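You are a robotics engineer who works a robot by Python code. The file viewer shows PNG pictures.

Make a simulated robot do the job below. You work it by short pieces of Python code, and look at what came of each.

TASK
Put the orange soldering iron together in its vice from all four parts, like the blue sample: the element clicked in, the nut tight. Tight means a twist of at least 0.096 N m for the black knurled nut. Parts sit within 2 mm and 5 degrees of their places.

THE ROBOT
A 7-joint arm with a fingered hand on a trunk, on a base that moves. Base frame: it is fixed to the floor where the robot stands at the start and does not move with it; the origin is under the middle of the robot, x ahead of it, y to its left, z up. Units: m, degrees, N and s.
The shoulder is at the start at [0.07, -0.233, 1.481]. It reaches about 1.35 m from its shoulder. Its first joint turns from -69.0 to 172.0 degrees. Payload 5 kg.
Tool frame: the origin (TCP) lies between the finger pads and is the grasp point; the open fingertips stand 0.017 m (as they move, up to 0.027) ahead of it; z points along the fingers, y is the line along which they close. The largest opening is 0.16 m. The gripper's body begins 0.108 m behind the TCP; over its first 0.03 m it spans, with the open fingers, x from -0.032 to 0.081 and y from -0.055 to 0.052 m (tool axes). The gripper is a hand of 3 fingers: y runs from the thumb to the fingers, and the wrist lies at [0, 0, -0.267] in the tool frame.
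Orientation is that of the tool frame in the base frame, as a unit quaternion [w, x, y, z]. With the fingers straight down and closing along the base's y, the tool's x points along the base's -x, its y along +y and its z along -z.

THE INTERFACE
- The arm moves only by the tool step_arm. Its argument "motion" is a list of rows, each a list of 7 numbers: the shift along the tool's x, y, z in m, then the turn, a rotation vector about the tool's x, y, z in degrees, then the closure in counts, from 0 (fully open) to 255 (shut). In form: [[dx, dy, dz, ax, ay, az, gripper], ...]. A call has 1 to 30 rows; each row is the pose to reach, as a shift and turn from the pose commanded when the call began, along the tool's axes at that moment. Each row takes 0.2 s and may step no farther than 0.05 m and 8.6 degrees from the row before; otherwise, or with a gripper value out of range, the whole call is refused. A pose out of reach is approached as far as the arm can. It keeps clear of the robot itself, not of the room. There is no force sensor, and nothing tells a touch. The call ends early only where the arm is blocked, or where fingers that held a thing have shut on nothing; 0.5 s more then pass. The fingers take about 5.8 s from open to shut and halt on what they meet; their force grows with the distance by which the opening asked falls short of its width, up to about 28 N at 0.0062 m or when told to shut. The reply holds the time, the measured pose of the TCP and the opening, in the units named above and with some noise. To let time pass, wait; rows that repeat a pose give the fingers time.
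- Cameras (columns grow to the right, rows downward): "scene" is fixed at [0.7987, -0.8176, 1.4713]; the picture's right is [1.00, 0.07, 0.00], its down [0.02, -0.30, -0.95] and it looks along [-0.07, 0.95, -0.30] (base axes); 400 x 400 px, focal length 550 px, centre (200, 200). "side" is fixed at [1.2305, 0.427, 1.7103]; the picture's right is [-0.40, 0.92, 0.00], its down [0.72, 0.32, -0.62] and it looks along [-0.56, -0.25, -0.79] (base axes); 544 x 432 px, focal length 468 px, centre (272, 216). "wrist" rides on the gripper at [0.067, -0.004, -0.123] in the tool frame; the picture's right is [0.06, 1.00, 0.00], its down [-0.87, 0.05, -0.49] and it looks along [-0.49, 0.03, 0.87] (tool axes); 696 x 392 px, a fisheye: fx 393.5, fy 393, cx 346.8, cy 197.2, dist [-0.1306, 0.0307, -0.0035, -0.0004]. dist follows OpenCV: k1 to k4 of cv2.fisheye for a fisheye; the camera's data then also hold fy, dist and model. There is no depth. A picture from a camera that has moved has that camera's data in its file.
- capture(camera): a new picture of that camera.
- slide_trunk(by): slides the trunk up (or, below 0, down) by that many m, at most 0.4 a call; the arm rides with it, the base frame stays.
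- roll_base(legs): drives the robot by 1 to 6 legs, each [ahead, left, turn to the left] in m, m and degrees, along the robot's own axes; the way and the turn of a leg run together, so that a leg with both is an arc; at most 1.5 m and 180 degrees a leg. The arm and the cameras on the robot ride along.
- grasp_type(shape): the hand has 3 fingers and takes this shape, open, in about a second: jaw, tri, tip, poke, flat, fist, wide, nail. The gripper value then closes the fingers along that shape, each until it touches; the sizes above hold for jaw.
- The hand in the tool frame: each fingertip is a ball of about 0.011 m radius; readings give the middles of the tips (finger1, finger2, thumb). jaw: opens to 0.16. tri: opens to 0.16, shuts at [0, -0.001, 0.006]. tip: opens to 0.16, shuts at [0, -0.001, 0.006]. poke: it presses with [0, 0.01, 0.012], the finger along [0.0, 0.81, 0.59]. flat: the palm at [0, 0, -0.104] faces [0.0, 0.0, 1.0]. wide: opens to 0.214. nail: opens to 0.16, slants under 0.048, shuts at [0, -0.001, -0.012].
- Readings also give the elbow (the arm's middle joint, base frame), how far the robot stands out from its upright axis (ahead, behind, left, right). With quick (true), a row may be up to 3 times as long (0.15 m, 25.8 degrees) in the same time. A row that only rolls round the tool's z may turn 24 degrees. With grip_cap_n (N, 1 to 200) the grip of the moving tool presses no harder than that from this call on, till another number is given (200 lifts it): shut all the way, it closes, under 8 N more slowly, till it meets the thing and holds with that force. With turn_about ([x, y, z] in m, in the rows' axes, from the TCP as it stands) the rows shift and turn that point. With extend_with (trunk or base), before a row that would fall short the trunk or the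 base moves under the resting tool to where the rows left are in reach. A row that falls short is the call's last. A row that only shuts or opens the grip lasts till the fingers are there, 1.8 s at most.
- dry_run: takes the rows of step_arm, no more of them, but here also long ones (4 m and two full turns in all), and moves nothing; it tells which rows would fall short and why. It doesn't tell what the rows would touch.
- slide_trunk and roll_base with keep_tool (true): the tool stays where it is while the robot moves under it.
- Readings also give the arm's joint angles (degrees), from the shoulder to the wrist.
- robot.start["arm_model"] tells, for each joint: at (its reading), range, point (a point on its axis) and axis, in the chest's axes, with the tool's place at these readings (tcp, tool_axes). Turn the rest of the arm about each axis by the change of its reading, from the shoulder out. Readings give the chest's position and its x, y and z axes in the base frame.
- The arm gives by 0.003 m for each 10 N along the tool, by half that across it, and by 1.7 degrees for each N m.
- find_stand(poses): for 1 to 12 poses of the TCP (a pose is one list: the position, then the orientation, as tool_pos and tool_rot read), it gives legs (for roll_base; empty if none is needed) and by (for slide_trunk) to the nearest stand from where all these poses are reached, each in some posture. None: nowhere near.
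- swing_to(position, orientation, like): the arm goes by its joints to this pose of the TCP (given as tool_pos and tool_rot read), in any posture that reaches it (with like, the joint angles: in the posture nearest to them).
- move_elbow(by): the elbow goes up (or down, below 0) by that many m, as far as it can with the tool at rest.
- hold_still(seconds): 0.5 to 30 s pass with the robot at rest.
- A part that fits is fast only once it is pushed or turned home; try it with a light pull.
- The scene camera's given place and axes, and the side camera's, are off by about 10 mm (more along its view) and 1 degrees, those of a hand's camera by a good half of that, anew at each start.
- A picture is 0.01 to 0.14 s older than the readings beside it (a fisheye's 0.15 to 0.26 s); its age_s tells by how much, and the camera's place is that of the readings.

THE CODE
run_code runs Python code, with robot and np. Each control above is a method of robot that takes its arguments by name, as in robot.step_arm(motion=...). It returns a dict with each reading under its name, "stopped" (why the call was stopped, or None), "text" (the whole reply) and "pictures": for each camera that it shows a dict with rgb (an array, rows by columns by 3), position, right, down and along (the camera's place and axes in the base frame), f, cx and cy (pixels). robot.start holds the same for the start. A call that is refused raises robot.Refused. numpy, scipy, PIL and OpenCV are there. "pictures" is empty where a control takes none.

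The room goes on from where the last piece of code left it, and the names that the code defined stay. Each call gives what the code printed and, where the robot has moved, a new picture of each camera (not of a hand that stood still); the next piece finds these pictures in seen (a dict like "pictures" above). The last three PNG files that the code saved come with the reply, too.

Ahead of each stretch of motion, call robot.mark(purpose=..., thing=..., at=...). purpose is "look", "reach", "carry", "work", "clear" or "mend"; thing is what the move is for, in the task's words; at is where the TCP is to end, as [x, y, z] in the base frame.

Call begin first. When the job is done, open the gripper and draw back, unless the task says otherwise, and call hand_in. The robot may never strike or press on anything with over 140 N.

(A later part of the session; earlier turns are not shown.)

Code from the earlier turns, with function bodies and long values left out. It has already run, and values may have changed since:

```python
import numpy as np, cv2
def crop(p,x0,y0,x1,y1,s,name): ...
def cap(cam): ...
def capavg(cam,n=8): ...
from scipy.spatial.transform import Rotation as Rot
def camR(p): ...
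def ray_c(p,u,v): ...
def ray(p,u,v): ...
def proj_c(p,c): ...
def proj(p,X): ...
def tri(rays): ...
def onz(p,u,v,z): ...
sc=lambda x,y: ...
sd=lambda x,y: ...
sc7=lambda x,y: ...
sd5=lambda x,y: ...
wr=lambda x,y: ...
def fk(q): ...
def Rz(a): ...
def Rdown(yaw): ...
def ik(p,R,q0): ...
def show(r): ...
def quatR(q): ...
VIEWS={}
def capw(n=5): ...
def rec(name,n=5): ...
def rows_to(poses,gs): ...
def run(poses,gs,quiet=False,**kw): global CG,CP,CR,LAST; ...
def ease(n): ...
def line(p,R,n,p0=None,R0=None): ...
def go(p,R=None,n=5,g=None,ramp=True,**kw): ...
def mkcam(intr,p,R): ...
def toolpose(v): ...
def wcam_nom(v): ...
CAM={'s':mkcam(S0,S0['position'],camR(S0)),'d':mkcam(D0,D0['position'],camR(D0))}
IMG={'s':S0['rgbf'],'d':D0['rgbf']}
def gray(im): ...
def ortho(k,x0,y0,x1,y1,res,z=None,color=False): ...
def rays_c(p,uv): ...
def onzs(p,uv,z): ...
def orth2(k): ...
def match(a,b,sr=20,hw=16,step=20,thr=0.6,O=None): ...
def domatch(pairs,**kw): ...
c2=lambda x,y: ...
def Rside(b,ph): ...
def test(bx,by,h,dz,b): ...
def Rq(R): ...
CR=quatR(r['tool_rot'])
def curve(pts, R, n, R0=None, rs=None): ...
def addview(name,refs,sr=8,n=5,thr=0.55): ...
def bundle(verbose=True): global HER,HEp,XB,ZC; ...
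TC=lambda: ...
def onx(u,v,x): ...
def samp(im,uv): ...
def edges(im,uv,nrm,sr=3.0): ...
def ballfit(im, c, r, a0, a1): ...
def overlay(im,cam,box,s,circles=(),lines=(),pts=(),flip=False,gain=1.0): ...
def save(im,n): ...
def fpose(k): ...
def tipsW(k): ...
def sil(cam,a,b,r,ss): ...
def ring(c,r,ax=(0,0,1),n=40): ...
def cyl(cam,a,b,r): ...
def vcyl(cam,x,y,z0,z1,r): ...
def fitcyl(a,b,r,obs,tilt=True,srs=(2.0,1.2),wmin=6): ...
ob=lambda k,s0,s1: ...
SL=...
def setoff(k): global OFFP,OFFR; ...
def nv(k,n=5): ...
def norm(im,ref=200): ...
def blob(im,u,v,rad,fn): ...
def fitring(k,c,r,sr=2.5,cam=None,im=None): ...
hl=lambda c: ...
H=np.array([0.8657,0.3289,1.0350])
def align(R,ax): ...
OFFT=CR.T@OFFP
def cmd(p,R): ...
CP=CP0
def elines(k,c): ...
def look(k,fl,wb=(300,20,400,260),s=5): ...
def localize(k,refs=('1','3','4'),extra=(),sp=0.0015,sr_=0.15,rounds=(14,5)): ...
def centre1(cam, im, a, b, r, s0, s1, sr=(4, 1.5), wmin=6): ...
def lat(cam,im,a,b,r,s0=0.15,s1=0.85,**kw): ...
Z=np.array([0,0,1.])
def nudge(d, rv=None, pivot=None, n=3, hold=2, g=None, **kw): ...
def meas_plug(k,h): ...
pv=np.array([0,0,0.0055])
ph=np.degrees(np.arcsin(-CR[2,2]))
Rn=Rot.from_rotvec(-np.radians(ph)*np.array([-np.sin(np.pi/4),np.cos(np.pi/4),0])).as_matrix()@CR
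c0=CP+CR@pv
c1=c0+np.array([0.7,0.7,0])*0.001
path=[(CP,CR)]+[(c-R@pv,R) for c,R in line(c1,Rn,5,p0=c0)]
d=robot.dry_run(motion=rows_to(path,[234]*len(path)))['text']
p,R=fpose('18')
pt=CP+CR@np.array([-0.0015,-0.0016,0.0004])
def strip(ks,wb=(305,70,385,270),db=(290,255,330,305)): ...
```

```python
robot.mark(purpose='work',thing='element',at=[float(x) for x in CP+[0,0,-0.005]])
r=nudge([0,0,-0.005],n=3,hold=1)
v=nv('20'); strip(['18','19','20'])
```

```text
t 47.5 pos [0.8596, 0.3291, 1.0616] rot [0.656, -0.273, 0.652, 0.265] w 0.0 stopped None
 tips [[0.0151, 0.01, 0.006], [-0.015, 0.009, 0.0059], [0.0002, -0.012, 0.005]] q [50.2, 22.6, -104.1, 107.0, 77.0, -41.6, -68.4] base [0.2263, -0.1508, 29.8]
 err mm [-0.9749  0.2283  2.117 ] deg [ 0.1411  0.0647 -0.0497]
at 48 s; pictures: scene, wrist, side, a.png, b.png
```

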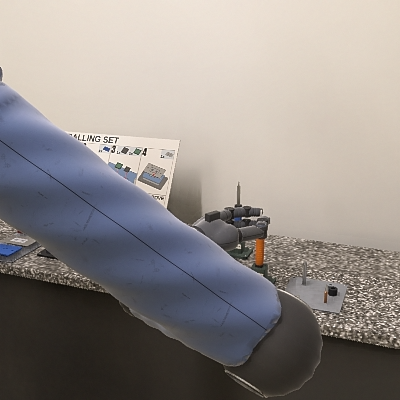

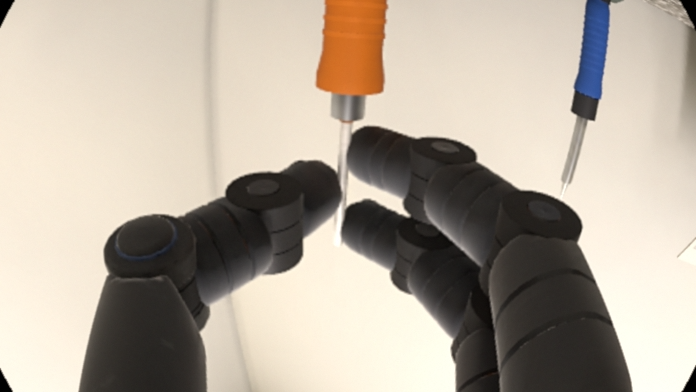

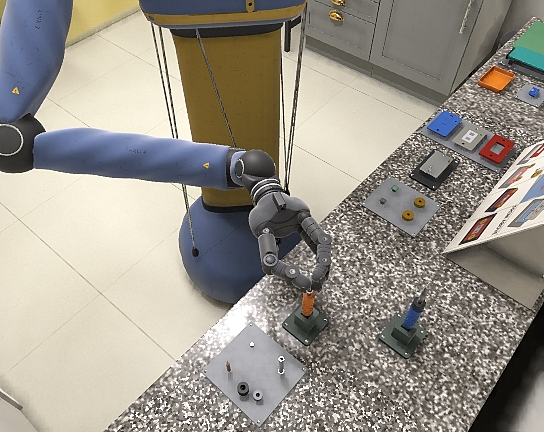

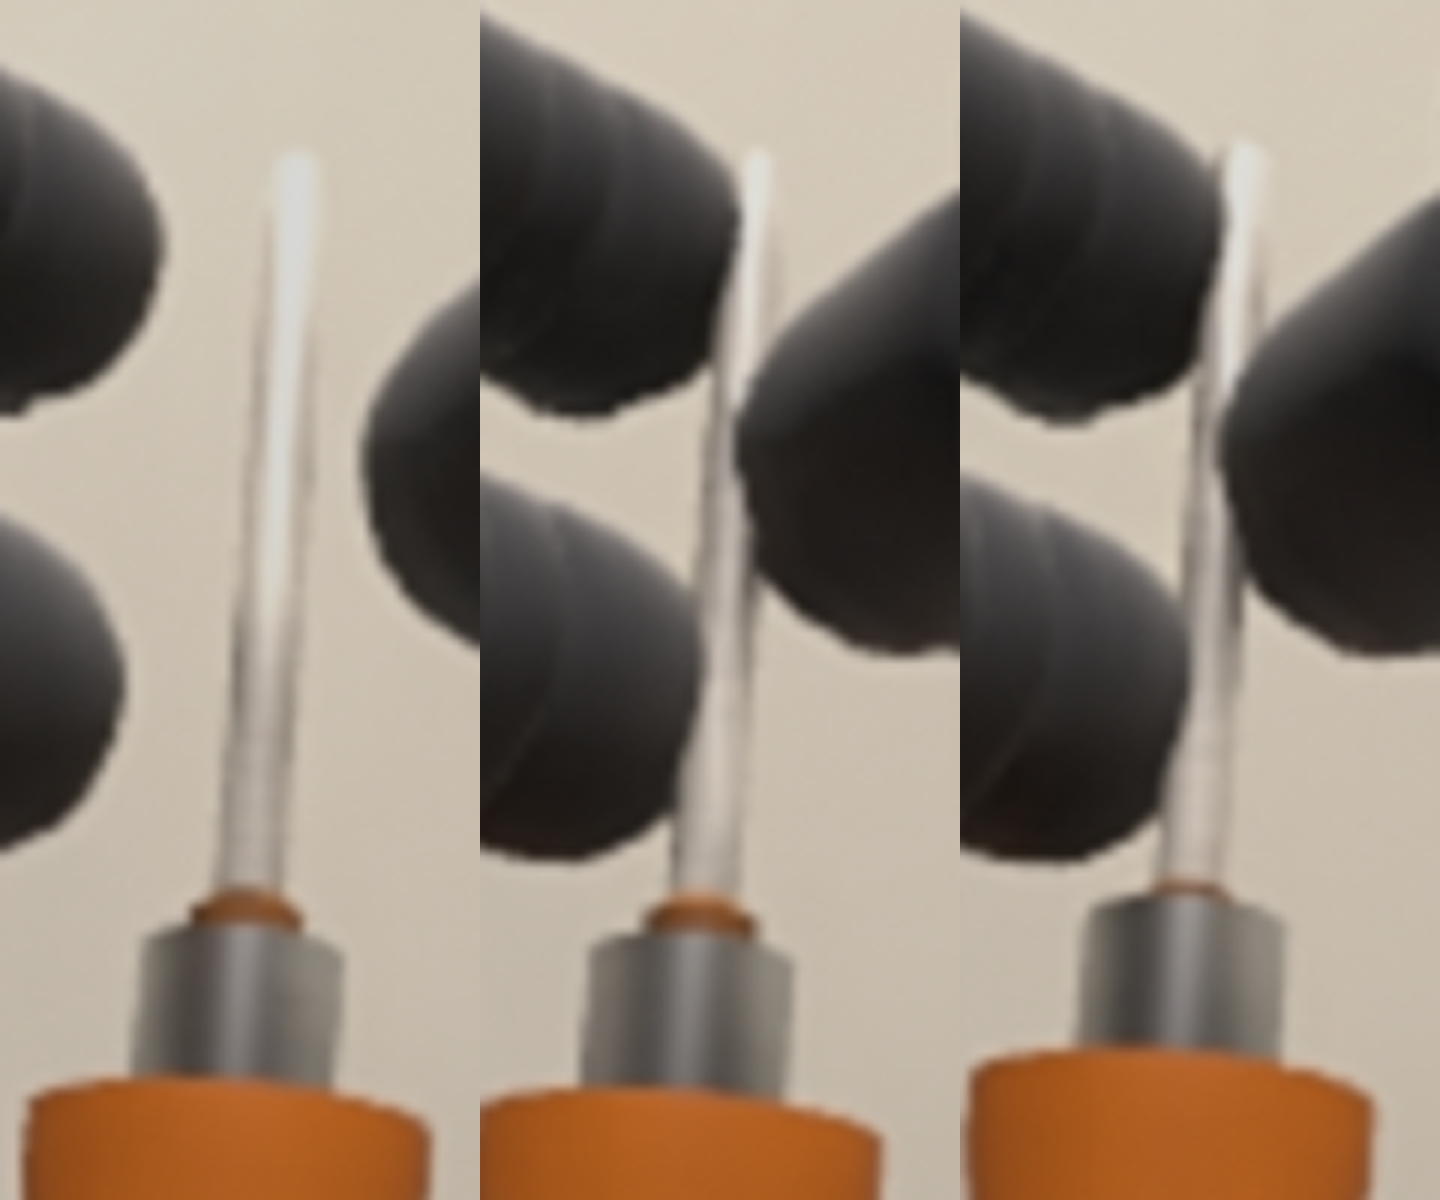

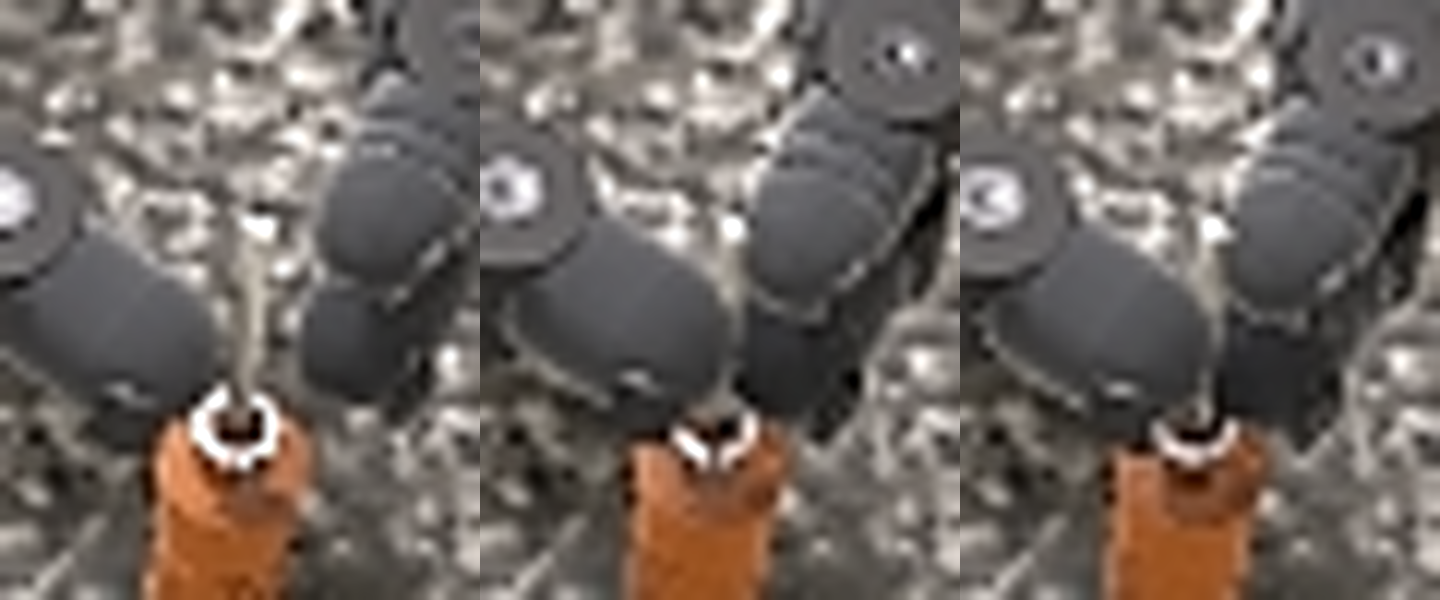

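```python
r=nudge([0,0,-0.0025],n=2,hold=1)
v=nv('21'); strip(['19','20','21']); print(r['elbow'],r['chest position'])
```

```text
t 48.3 pos [0.8587, 0.3299, 1.0615] rot [0.656, -0.273, 0.651, 0.265] w 0.0 stopped None
 tips [[0.0151, 0.01, 0.006], [-0.015, 0.009, 0.0059], [0.0002, -0.012, 0.005]] q [47.4, 23.0, -100.4, 107.1, 74.4, -39.9, -69.4] base [0.2263, -0.1508, 29.8]
 err mm [-1.8749  1.0283  4.517 ] deg [ 0.1714 -0.0104 -0.0183]
[0.8255, -0.2861, 1.1141] [0.2294, -0.1496, 1.4779]
at 48 s; pictures: scene, wrist, side, a.png, b.png
```

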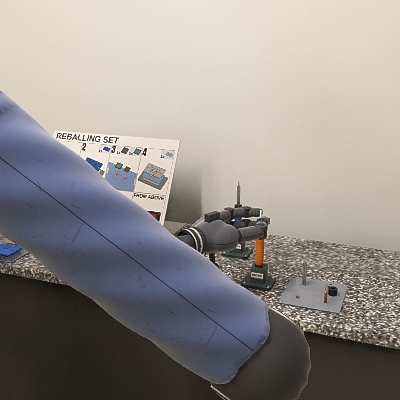

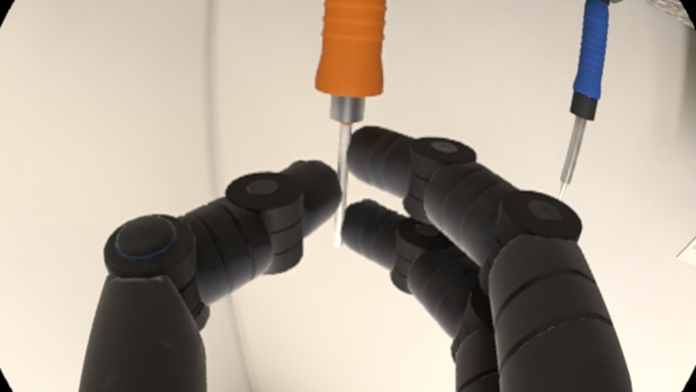

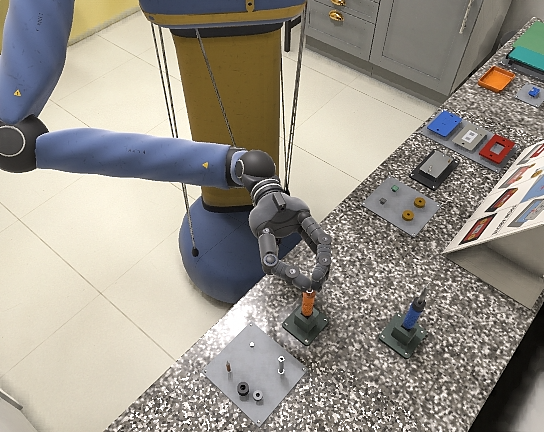

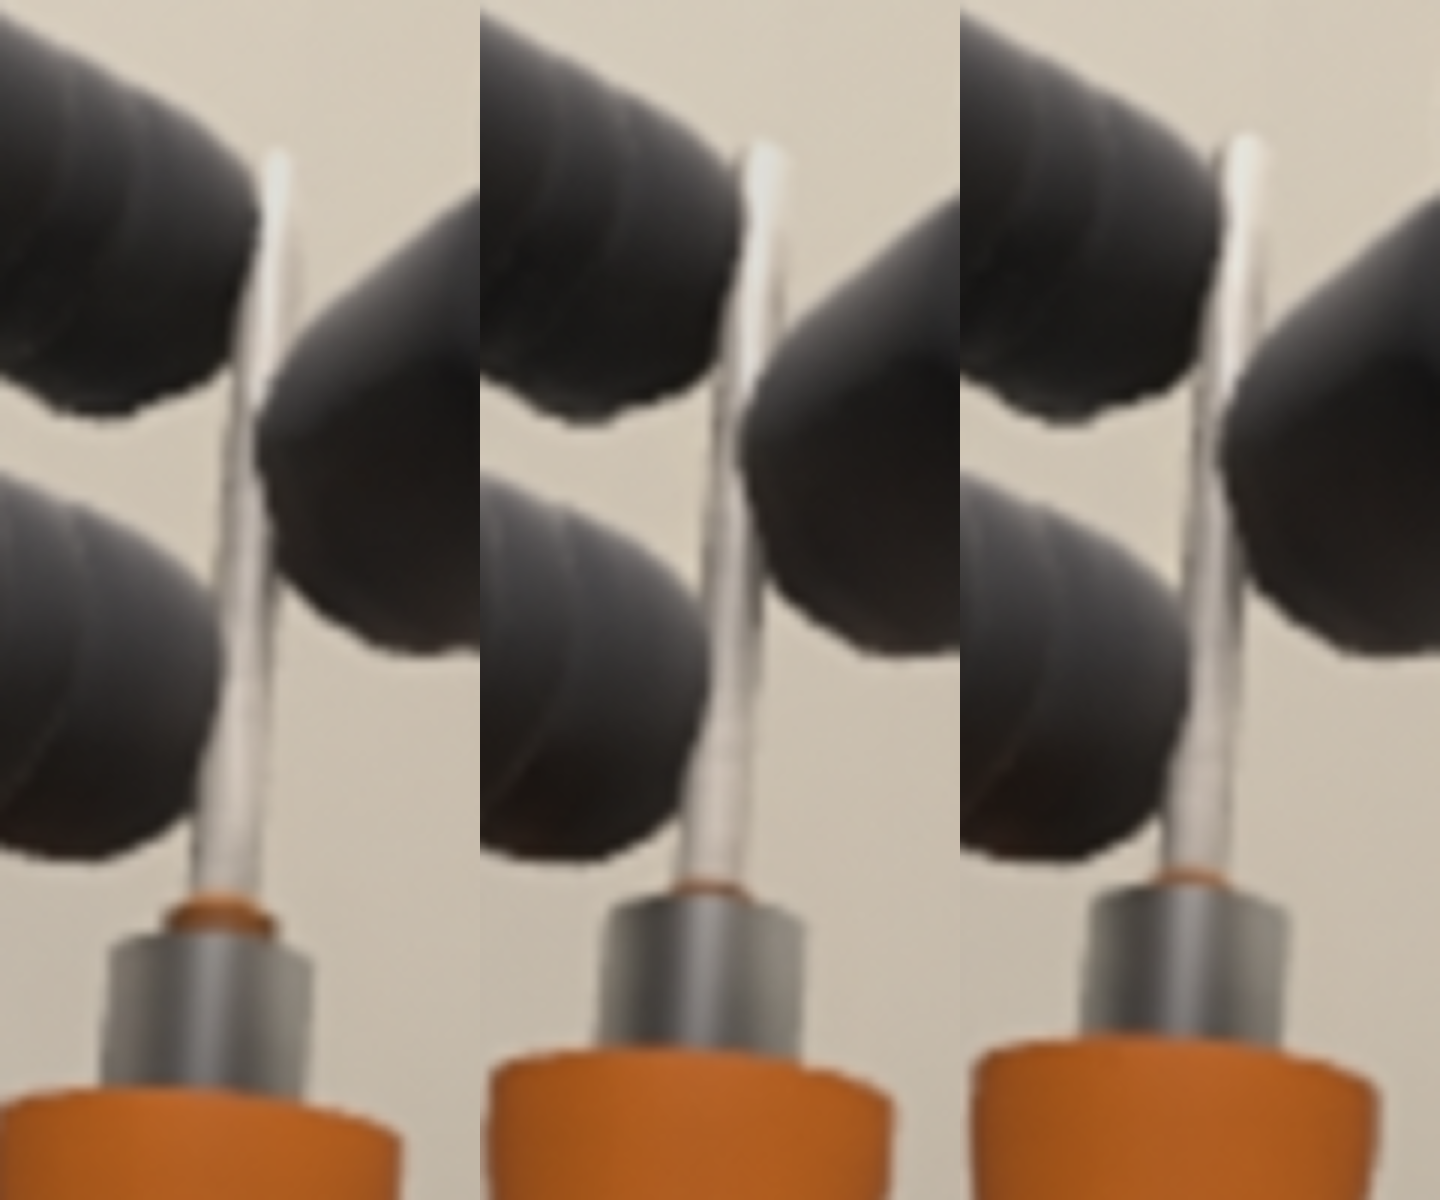

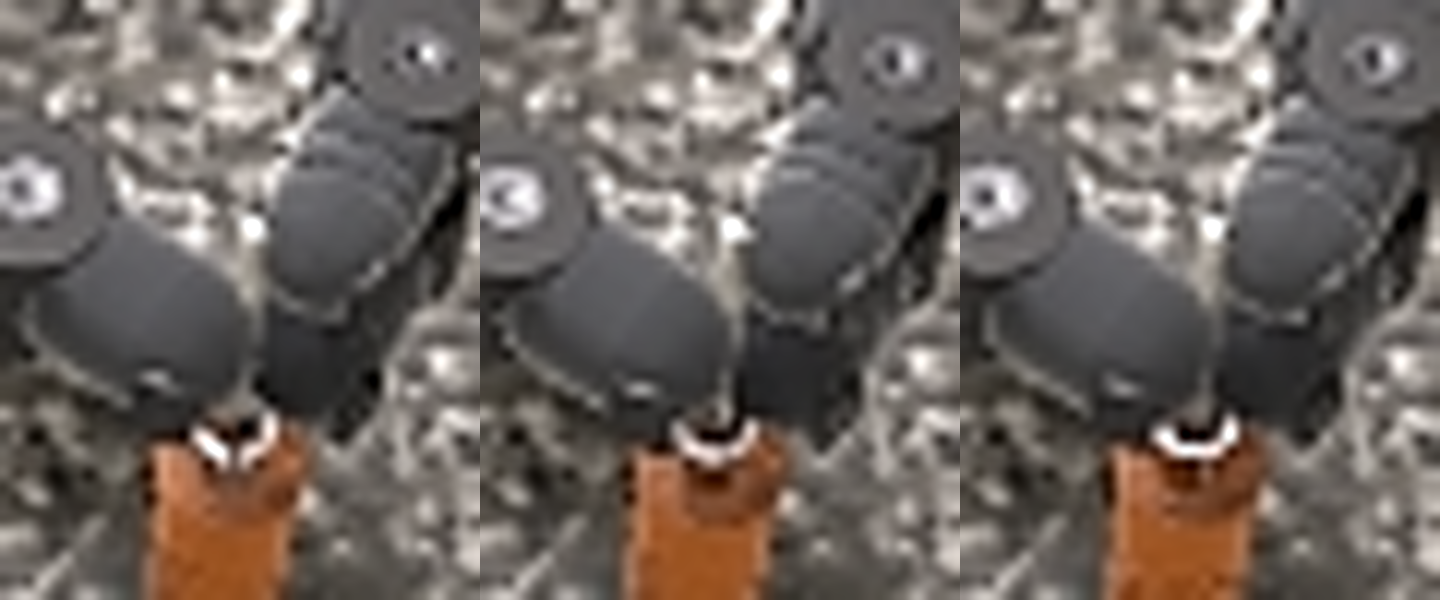

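```python
robot.mark(purpose='work',thing='element',at=[float(x) for x in CP+[0,0,0.0075]])
r=nudge([0,0,0.0075],n=5,hold=1,grip_cap_n=1.5)
v=nv('22'); strip(['19','21','22'])
```

```text
t 49.6 pos [0.8594, 0.3284, 1.0659] rot [0.655, -0.274, 0.653, 0.264] w 0.0 stopped None
 tips [[0.0151, 0.01, 0.006], [-0.0151, 0.0098, 0.0058], [0.0007, -0.0127, 0.0052]] q [41.9, 23.6, -92.7, 108.2, 69.2, -37.4, -72.1] base [0.2263, -0.1508, 29.8]
 err mm [-1.1749 -0.4717  1.417 ] deg [-0.0705  0.1529 -0.0513]
at 50 s; pictures: scene, wrist, side, a.png, b.png
```

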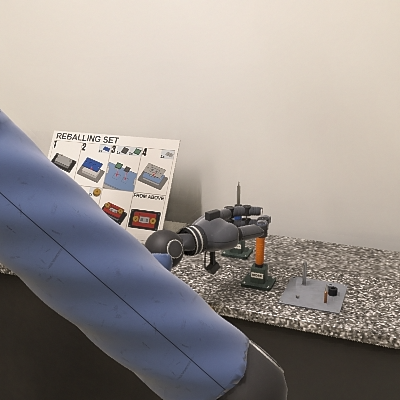

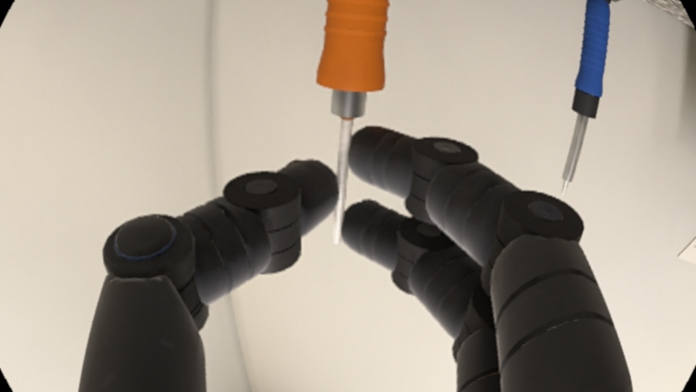

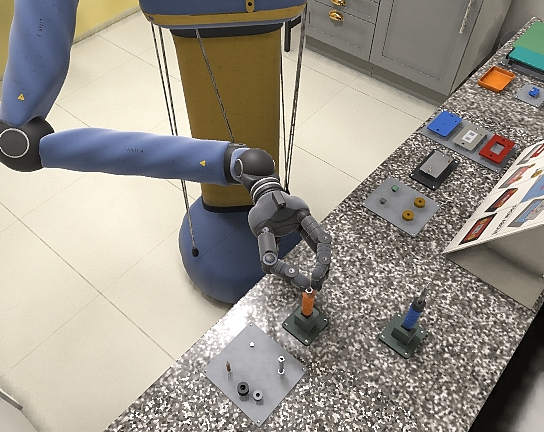

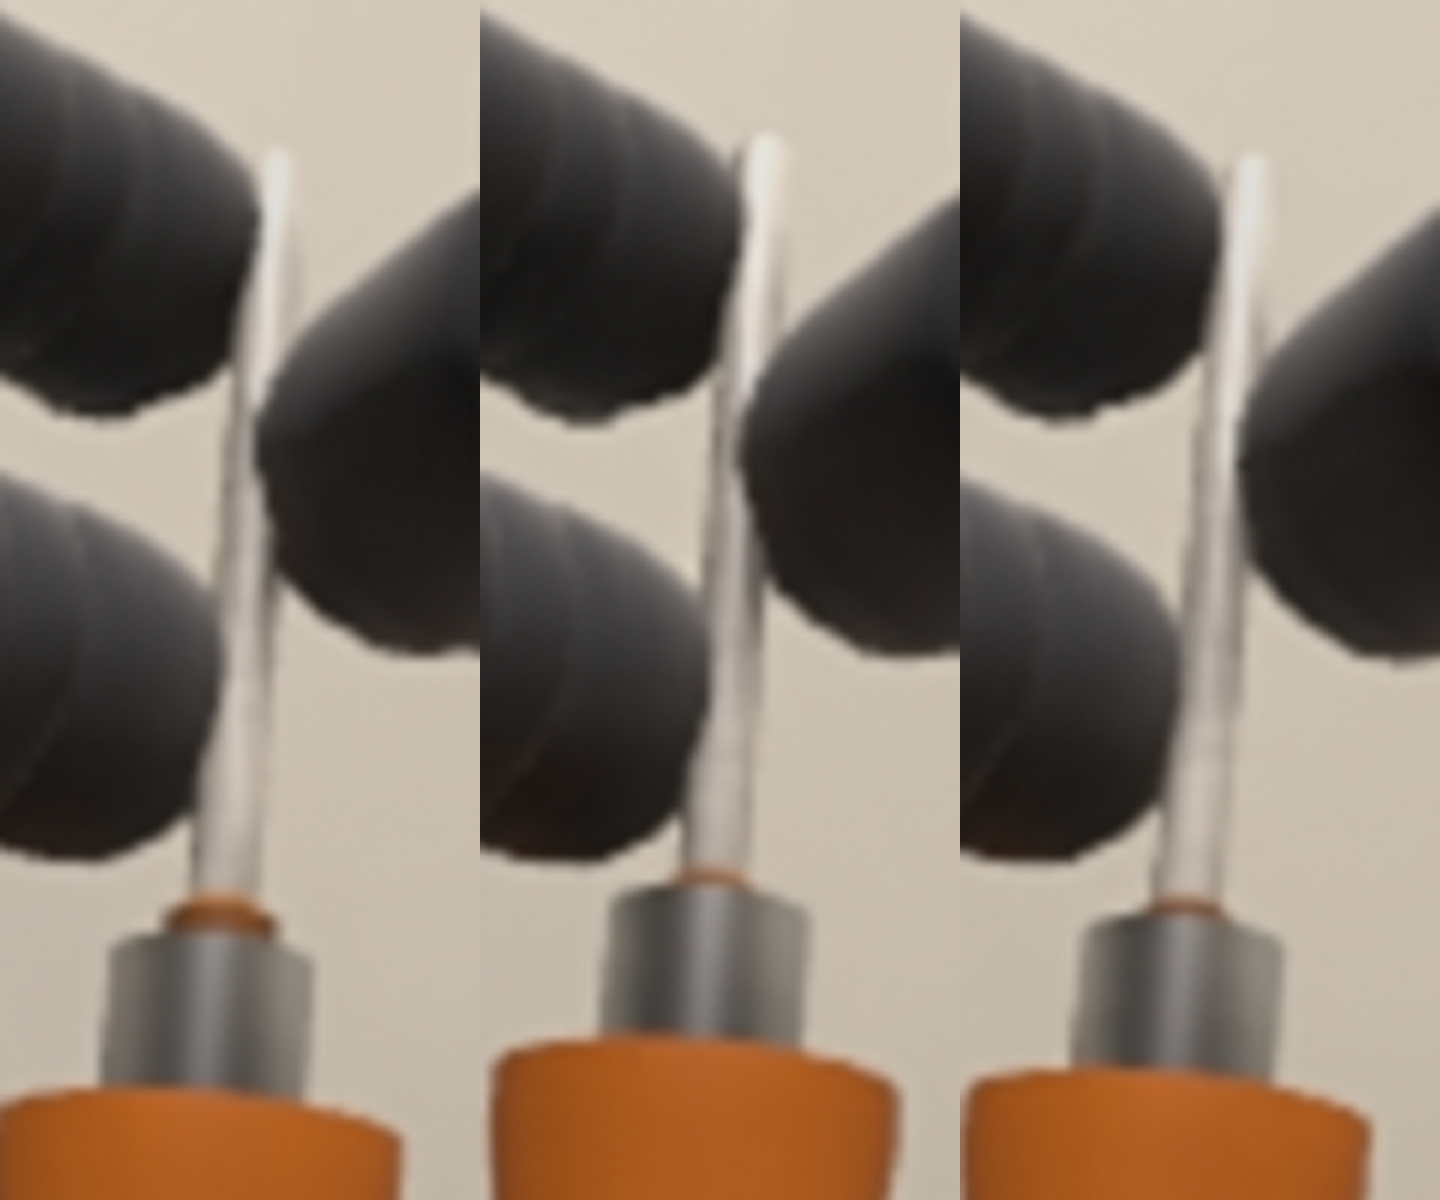

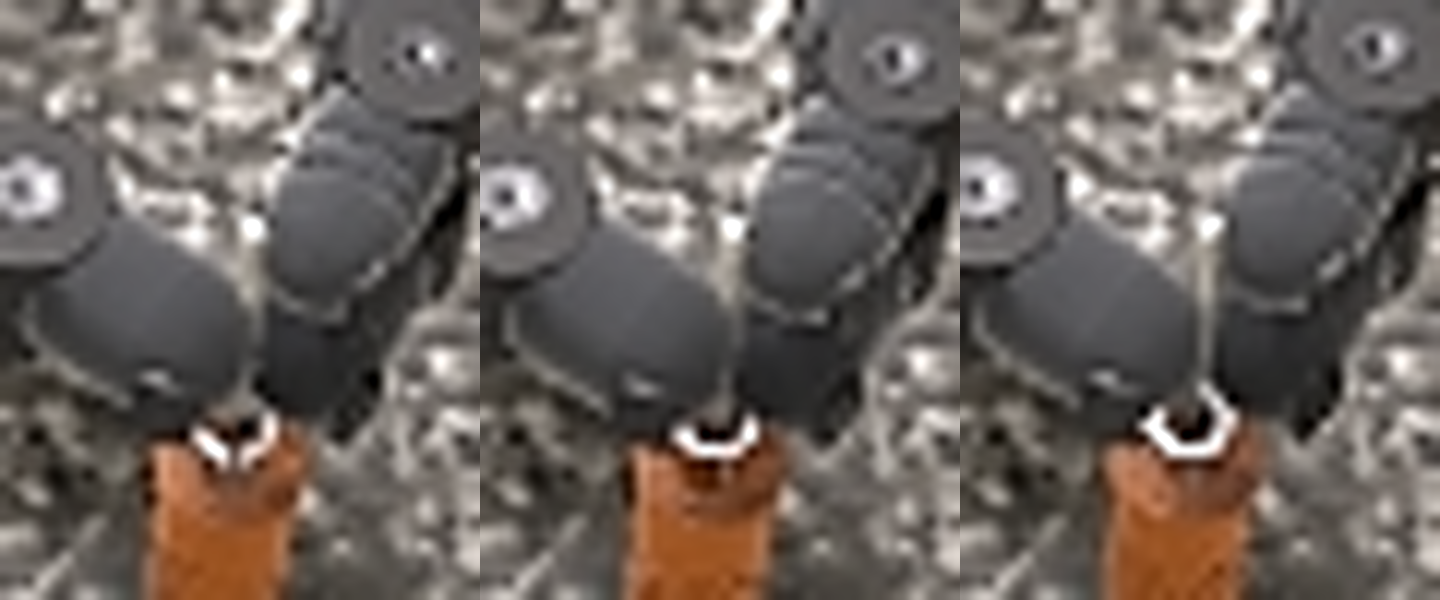

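```python
r=nudge([0,0,0.003],n=2,hold=1)
v=nv('23'); strip(['21','22','23'])
# measure the copper tip from the earlier close views
for k in ['5','7','11','13']:
    pass
tp=tri([ray(CAM['2'],*c2(186,473)),ray(CAM['d'],*sd(291,503)),ray(CAM['s'],*sc(775,738))]); print(tp)
TP=fitcyl([tp[0][0],tp[0][1],0.912],[tp[0][0],tp[0][1],0.934],0.003,[ob('2',0.1,0.9),ob('3',0.1,0.9),ob('1',0.1,0.9),ob('s',0.1,0.9),ob('d',0.1,0.9)],tilt=False,srs=(1.5,1))
for k in ['7','11','13']:
    print(k,lat(CAM[k],IMG[k],*TP,sr=(12,2)),lat(CAM[k],IMG[k],*SL,s0=0.02,s1=0.3,sr=(5,2)))
k='11'; x,y=TP[0][:2]
save(overlay(IMG[k],CAM[k],(240,20,390,280),5,lines=vcyl(CAM[k],x,y,0.910,0.935,0.003)+vcyl(CAM[k],x,y,0.94,0.95,0.002)+vcyl(CAM[k],1.0256,0.2768,0.910,0.9265,0.01),flip=True),'c.png')
```

```text
t 50.3 pos [0.8592, 0.3291, 1.068] rot [0.656, -0.273, 0.653, 0.263] w 0.0009 stopped None
 tips [[0.0151, 0.011, 0.0061], [-0.0158, 0.0099, 0.0067], [0.0007, -0.0127, 0.0052]] q [42.0, 23.6, -92.6, 108.5, 69.1, -37.6, -72.3] base [0.2263, -0.1508, 29.8]
 err mm [-1.3749  0.2283  0.517 ] deg [-0.0386  0.077  -0.2314]
(array([1.0044, 0.238 , 0.9111]), [0.0002, 0.0002, 0.0001])
fit [1.0041 0.2379 0.912 ] [1.0041 0.2379 0.934 ] D 6.04 [(25, 0.13), (25, -0.02), (25, -0.0), (25, -0.15), (25, -0.12), (25, 0.12), (24, 0.02), (25, -0.11), (25, -0.12), (25, 0.1)]
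7 (np.float64(-0.0002422262871605504), array([ 0.8174, -0.5761,  0.    ]), np.float64(0.006439719351909784)) (np.float64(-7.152840126942276e-05), array([ 0.9996, -0.0288,  0.    ]), np.float64(0.008877391238211232))
11 (np.float64(-0.001105211869780547), array([ 0.8241, -0.5664,  0.    ]), np.float64(0.006706689487485223)) (np.float64(-0.0009889174281631945), array([ 0.9995, -0.0314,  0.    ]), np.float64(0.008779960945950559))
13 (np.float64(-0.0003916443769079261), array([ 0.8242, -0.5663,  0.    ]), np.float64(0.006735659748411273)) (np.float64(-0.00012093697215863851), array([ 0.9995, -0.033 ,  0.    ]), np.float64(0.008878155738151676))
at 50 s; pictures: scene, wrist, side, a.png, b.png, c.png
```

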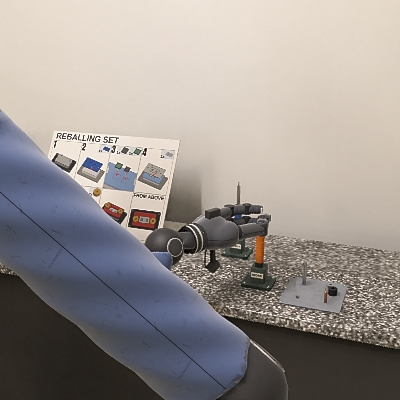

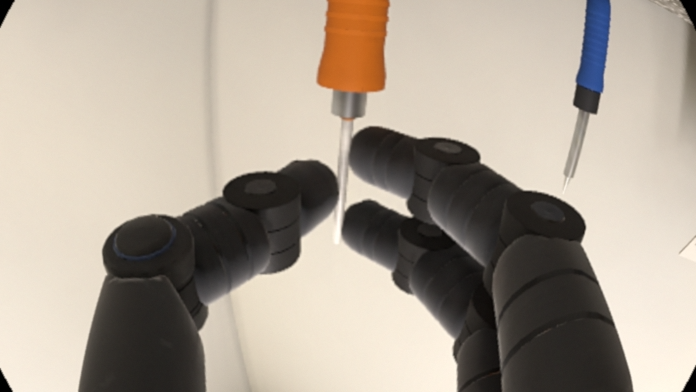

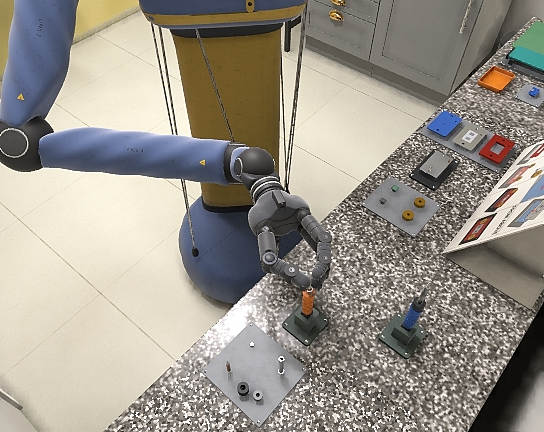

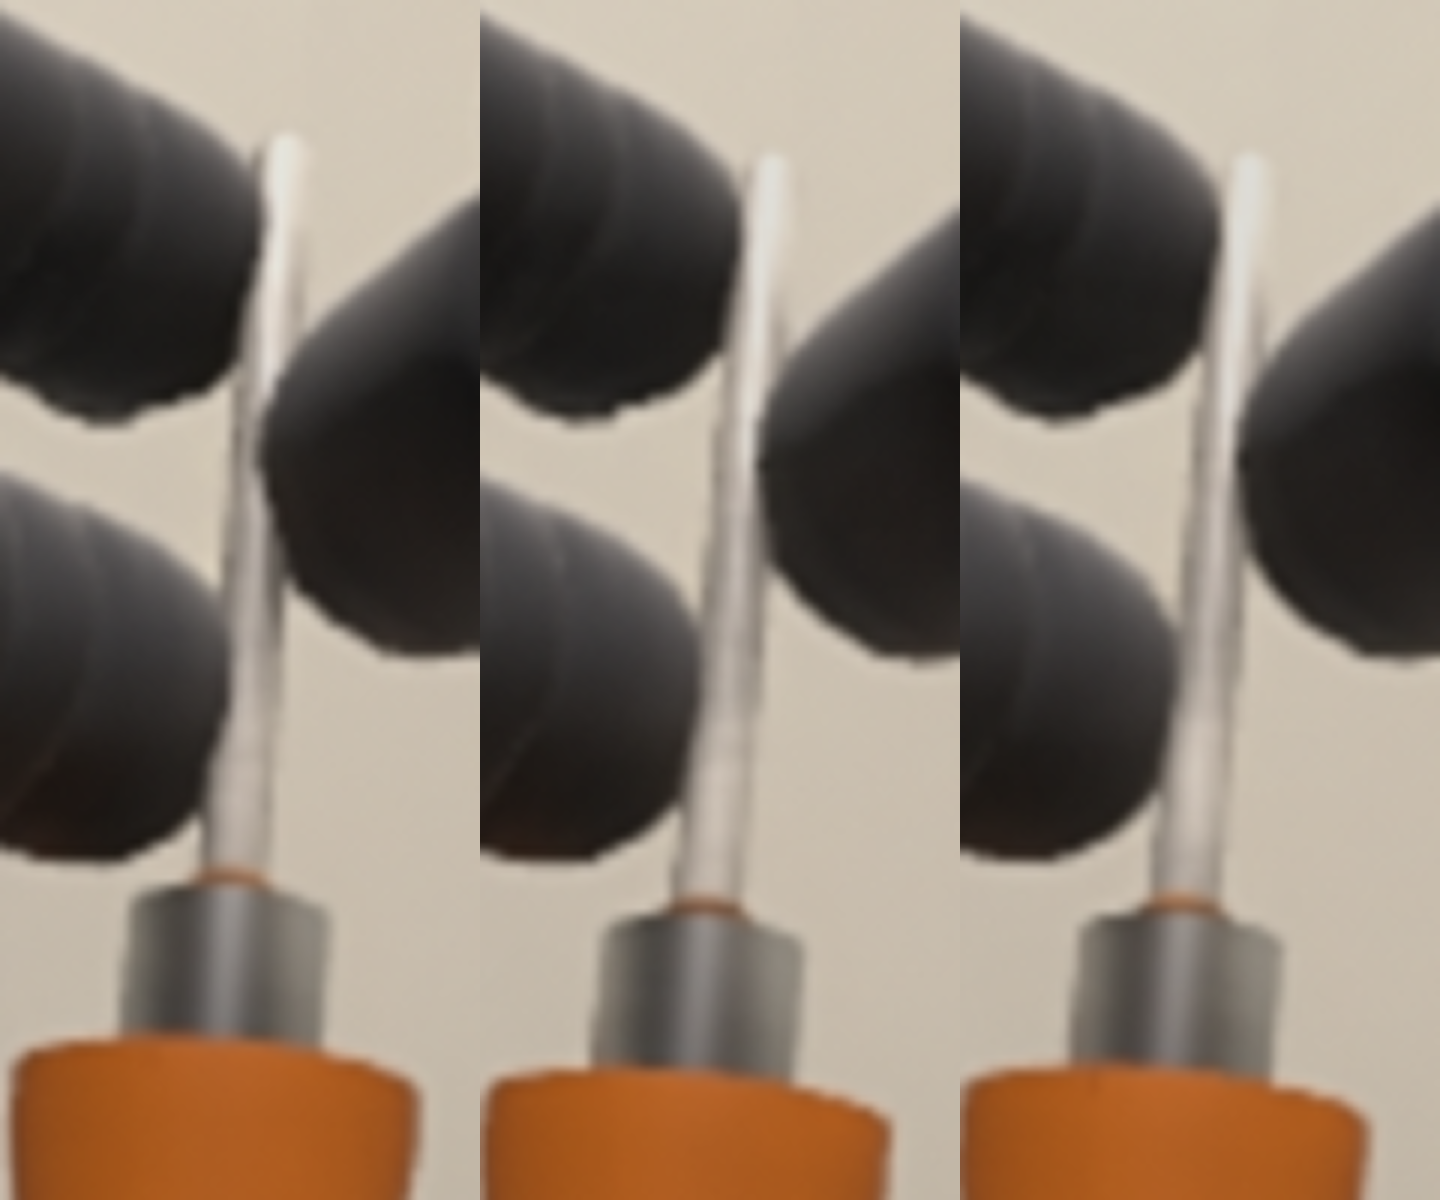

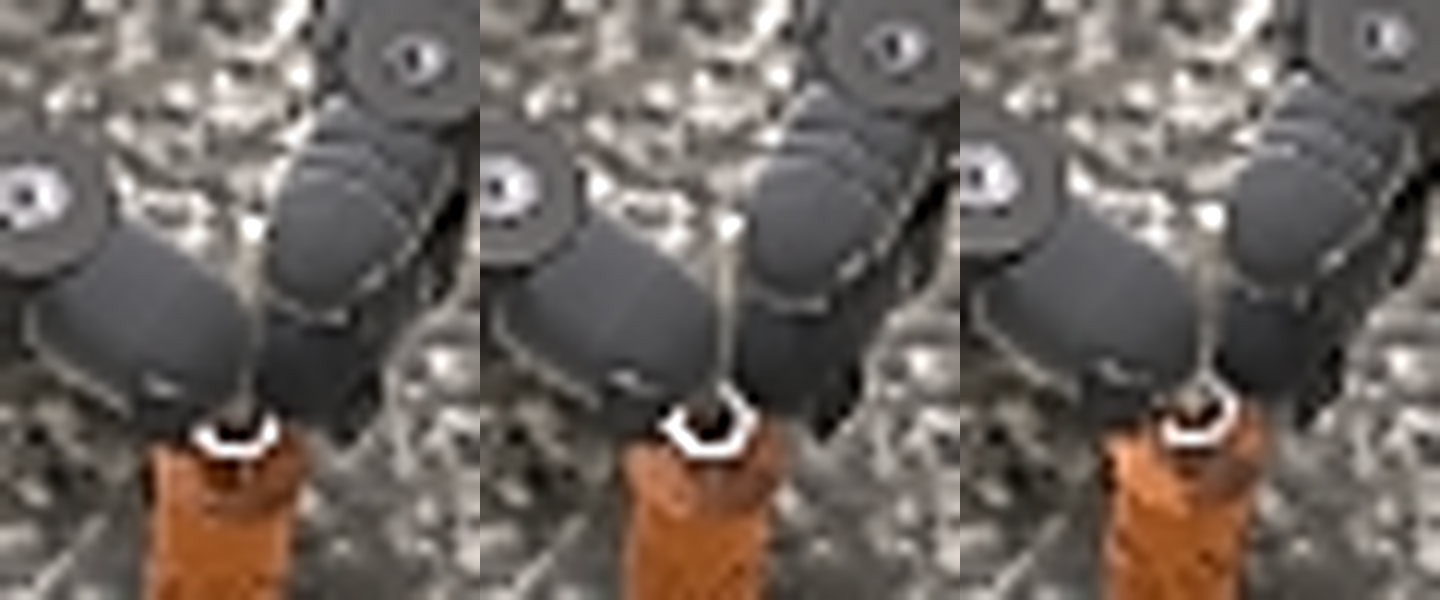

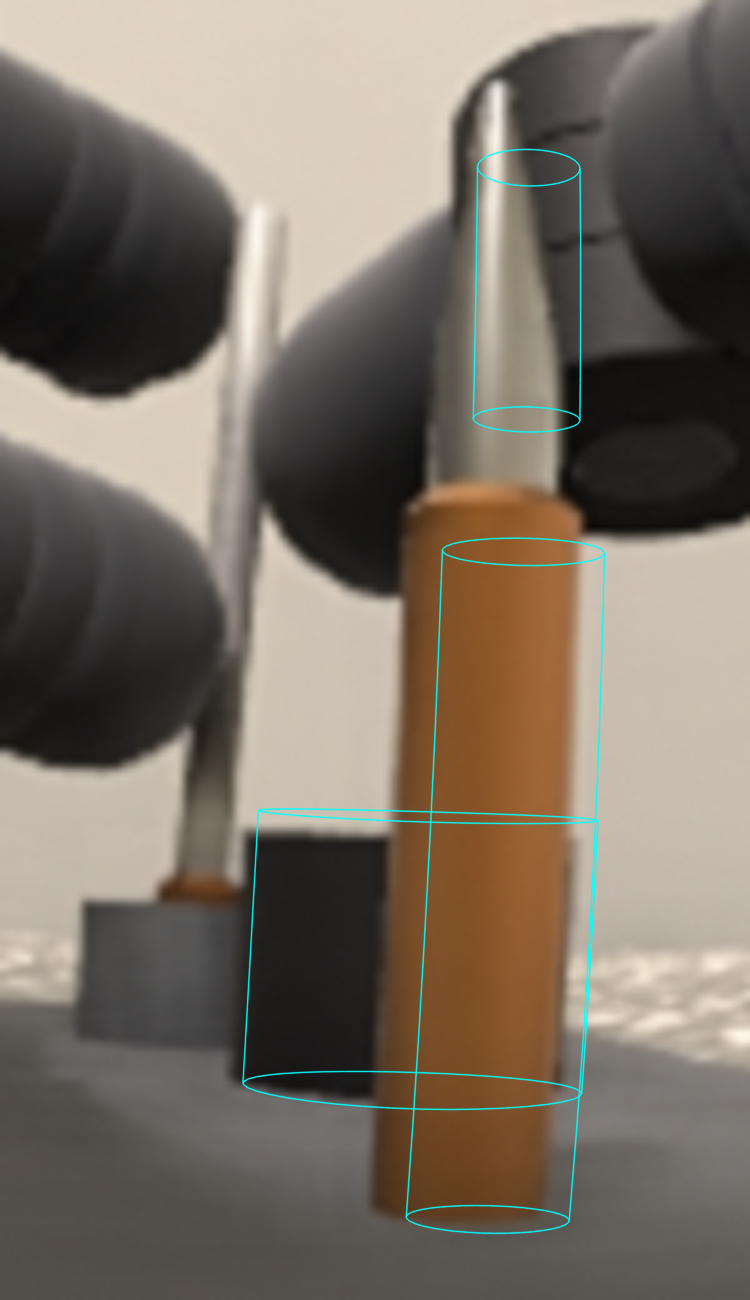

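```python
def hand_pts(w):
    S=[]
    def seg(a,b,r,n=6):
        for t in np.linspace(0,1,n): S.append(np.r_[np.array(a)*(1-t)+np.array(b)*t,r])
    for x in (0.015,-0.015):
        J=[(x,0.0105+w/2,0.006),(x,0.027+w*0.42,-0.020),(x,0.044+w*0.22,-0.057),(x,0.036,-0.112)]
        seg(J[0],J[1],0.0115);seg(J[1],J[2],0.015);seg(J[2],J[3],0.016)
    J=[(0,-0.0115-w/2,0.0045),(0,-0.023-w*0.43,-0.024),(0,-0.049-w*0.2,-0.057),(0,-0.038,-0.112)]
    seg(J[0],J[1],0.0125);seg(J[1],J[2],0.017);seg(J[2],J[3],0.019)
    seg((0,-0.028,-0.135),(0,0.028,-0.135),0.036); seg((0,0,-0.16),(0,0,-0.27),0.04)
    seg((0.07,-0.016,-0.13),(0.07,0.008,-0.13),0.01,3); seg((0.078,-0.016,-0.148),(0.078,0.008,-0.148),0.01,3)
    return np.array(S)
OBS={'handle':(H[0],H[1],0.9,1.035,0.011),'rod':(H[0],H[1],1.03,1.0875,0.002),'vice':(H[0],H[1],0.9,0.945,0.026),'sample':(0.815,0.5,0.9,1.105,0.012),
 'sleeve':(0.9684,0.323,0.9,0.9675,0.0045),'nut':(1.0256,0.2768,0.9,0.926,0.01),'tip':(1.0041,0.2379,0.9,0.9535,0.0033),'holder':(1.0253,0.3043,0.9,0.921,0.008)}
def clear(path,gs,extra=None):
    out={}
    for (p,R),g in zip(path,gs):
        S=hand_pts(0.16*(1-g/255))
        if extra is not None: S=np.vstack([S,extra])
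        P=p-R@OFFT+S[:,:3]@R.T
        for n,(x,y,z0,z1,r_) in OBS.items():
            d=np.hypot(np.maximum(np.hypot(P[:,0]-x,P[:,1]-y)-r_,0),np.maximum(np.maximum(P[:,2]-z1,z0-P[:,2]),0))-S[:,3]
            out.setdefault(n,[]).append(d.min())
        out.setdefault('mat',[]).append((P[:,2]-S[:,3]).min()-0.910)
    print({n:(round(min(d)*1000),int(np.argmin(d))) for n,d in out.items()})
    return out
def pinchR(b,ph,a):
    a=np.array(a,float)/np.linalg.norm(a); z=np.array([0,0,1.])-a[2]*a; z/=np.linalg.norm(z)
    return Rside(b,ph)@np.stack([np.cross(a,z),a,z],1).T
Rt=pinchR(30,55,[14.9,22.8,1.4]); PC=np.array([0.0079,-0.0012,0.0053])
TIP=np.array([1.0041,0.2379,0.910])
ptip=TIP+0.0225*Z-Rt@PC
robot.mark(purpose='clear',thing='element',at=[float(x) for x in CP+[0,0,-0.003]-CR[:,2]*0.03])
p1=CP+[0,0,-0.003]
r=run(line(p1,CR,2)+[(p1,CR)]*2,[255,255,255,228]); v=nv('24'); strip(['18','23','24'])
p,R=cmd(ptip+0.035*Z,Rt)
path=curve([CP+[-0.06,-0.06,0],[0.88,0.18,1.06],p+[-0.01,-0.01,0.05],p],R,18,rs=lambda s:s*s*(3-2*s)*0.6+0.4*s); path+=[path[-1]]
o=clear(path,[228]*19); print(np.round(np.array(o['rod'])*1000),np.round(np.array(o['handle'])*1000))
print(robot.dry_run(motion=rows_to(path,[228]*19))['text'])
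```

```text
t 52.0 pos [0.8594, 0.3292, 1.066] rot [0.656, -0.274, 0.652, 0.264] w 0.0155 stopped None
 tips [[0.0154, 0.0187, 0.0059], [-0.0146, 0.0192, 0.0073], [-0.0002, -0.0201, 0.0053]] q [41.9, 23.6, -92.6, 108.3, 69.0, -37.4, -72.1] base [0.2263, -0.1508, 29.8]
 err mm [-1.1749  0.3283  1.517 ] deg [-0.0088  0.003  -0.0501]
{'handle': (8, 0), 'rod': (8, 0), 'vice': (94, 0), 'sample': (144, 0), 'sleeve': (50, 17), 'nut': (39, 17), 'tip': (8, 17), 'holder': (56, 17), 'mat': (43, 17)}
[ 8. 13. 21. 28. 37. 45. 55. 64. 70. 73. 75. 76. 81. 87. 93. 97. 98. 98. 98.] [ 8. 12. 19. 26. 34. 42. 49. 57. 63. 66. 70. 74. 77. 81. 85. 89. 91. 92. 92.]
every row is in reach
fingertips at the last pose, as now bent (base frame): [[0.996, 0.262, 0.969], [1.023, 0.258, 0.982], [1.01, 0.223, 0.963]]
at 52 s; pictures: scene, wrist, side, a.png, b.png
```

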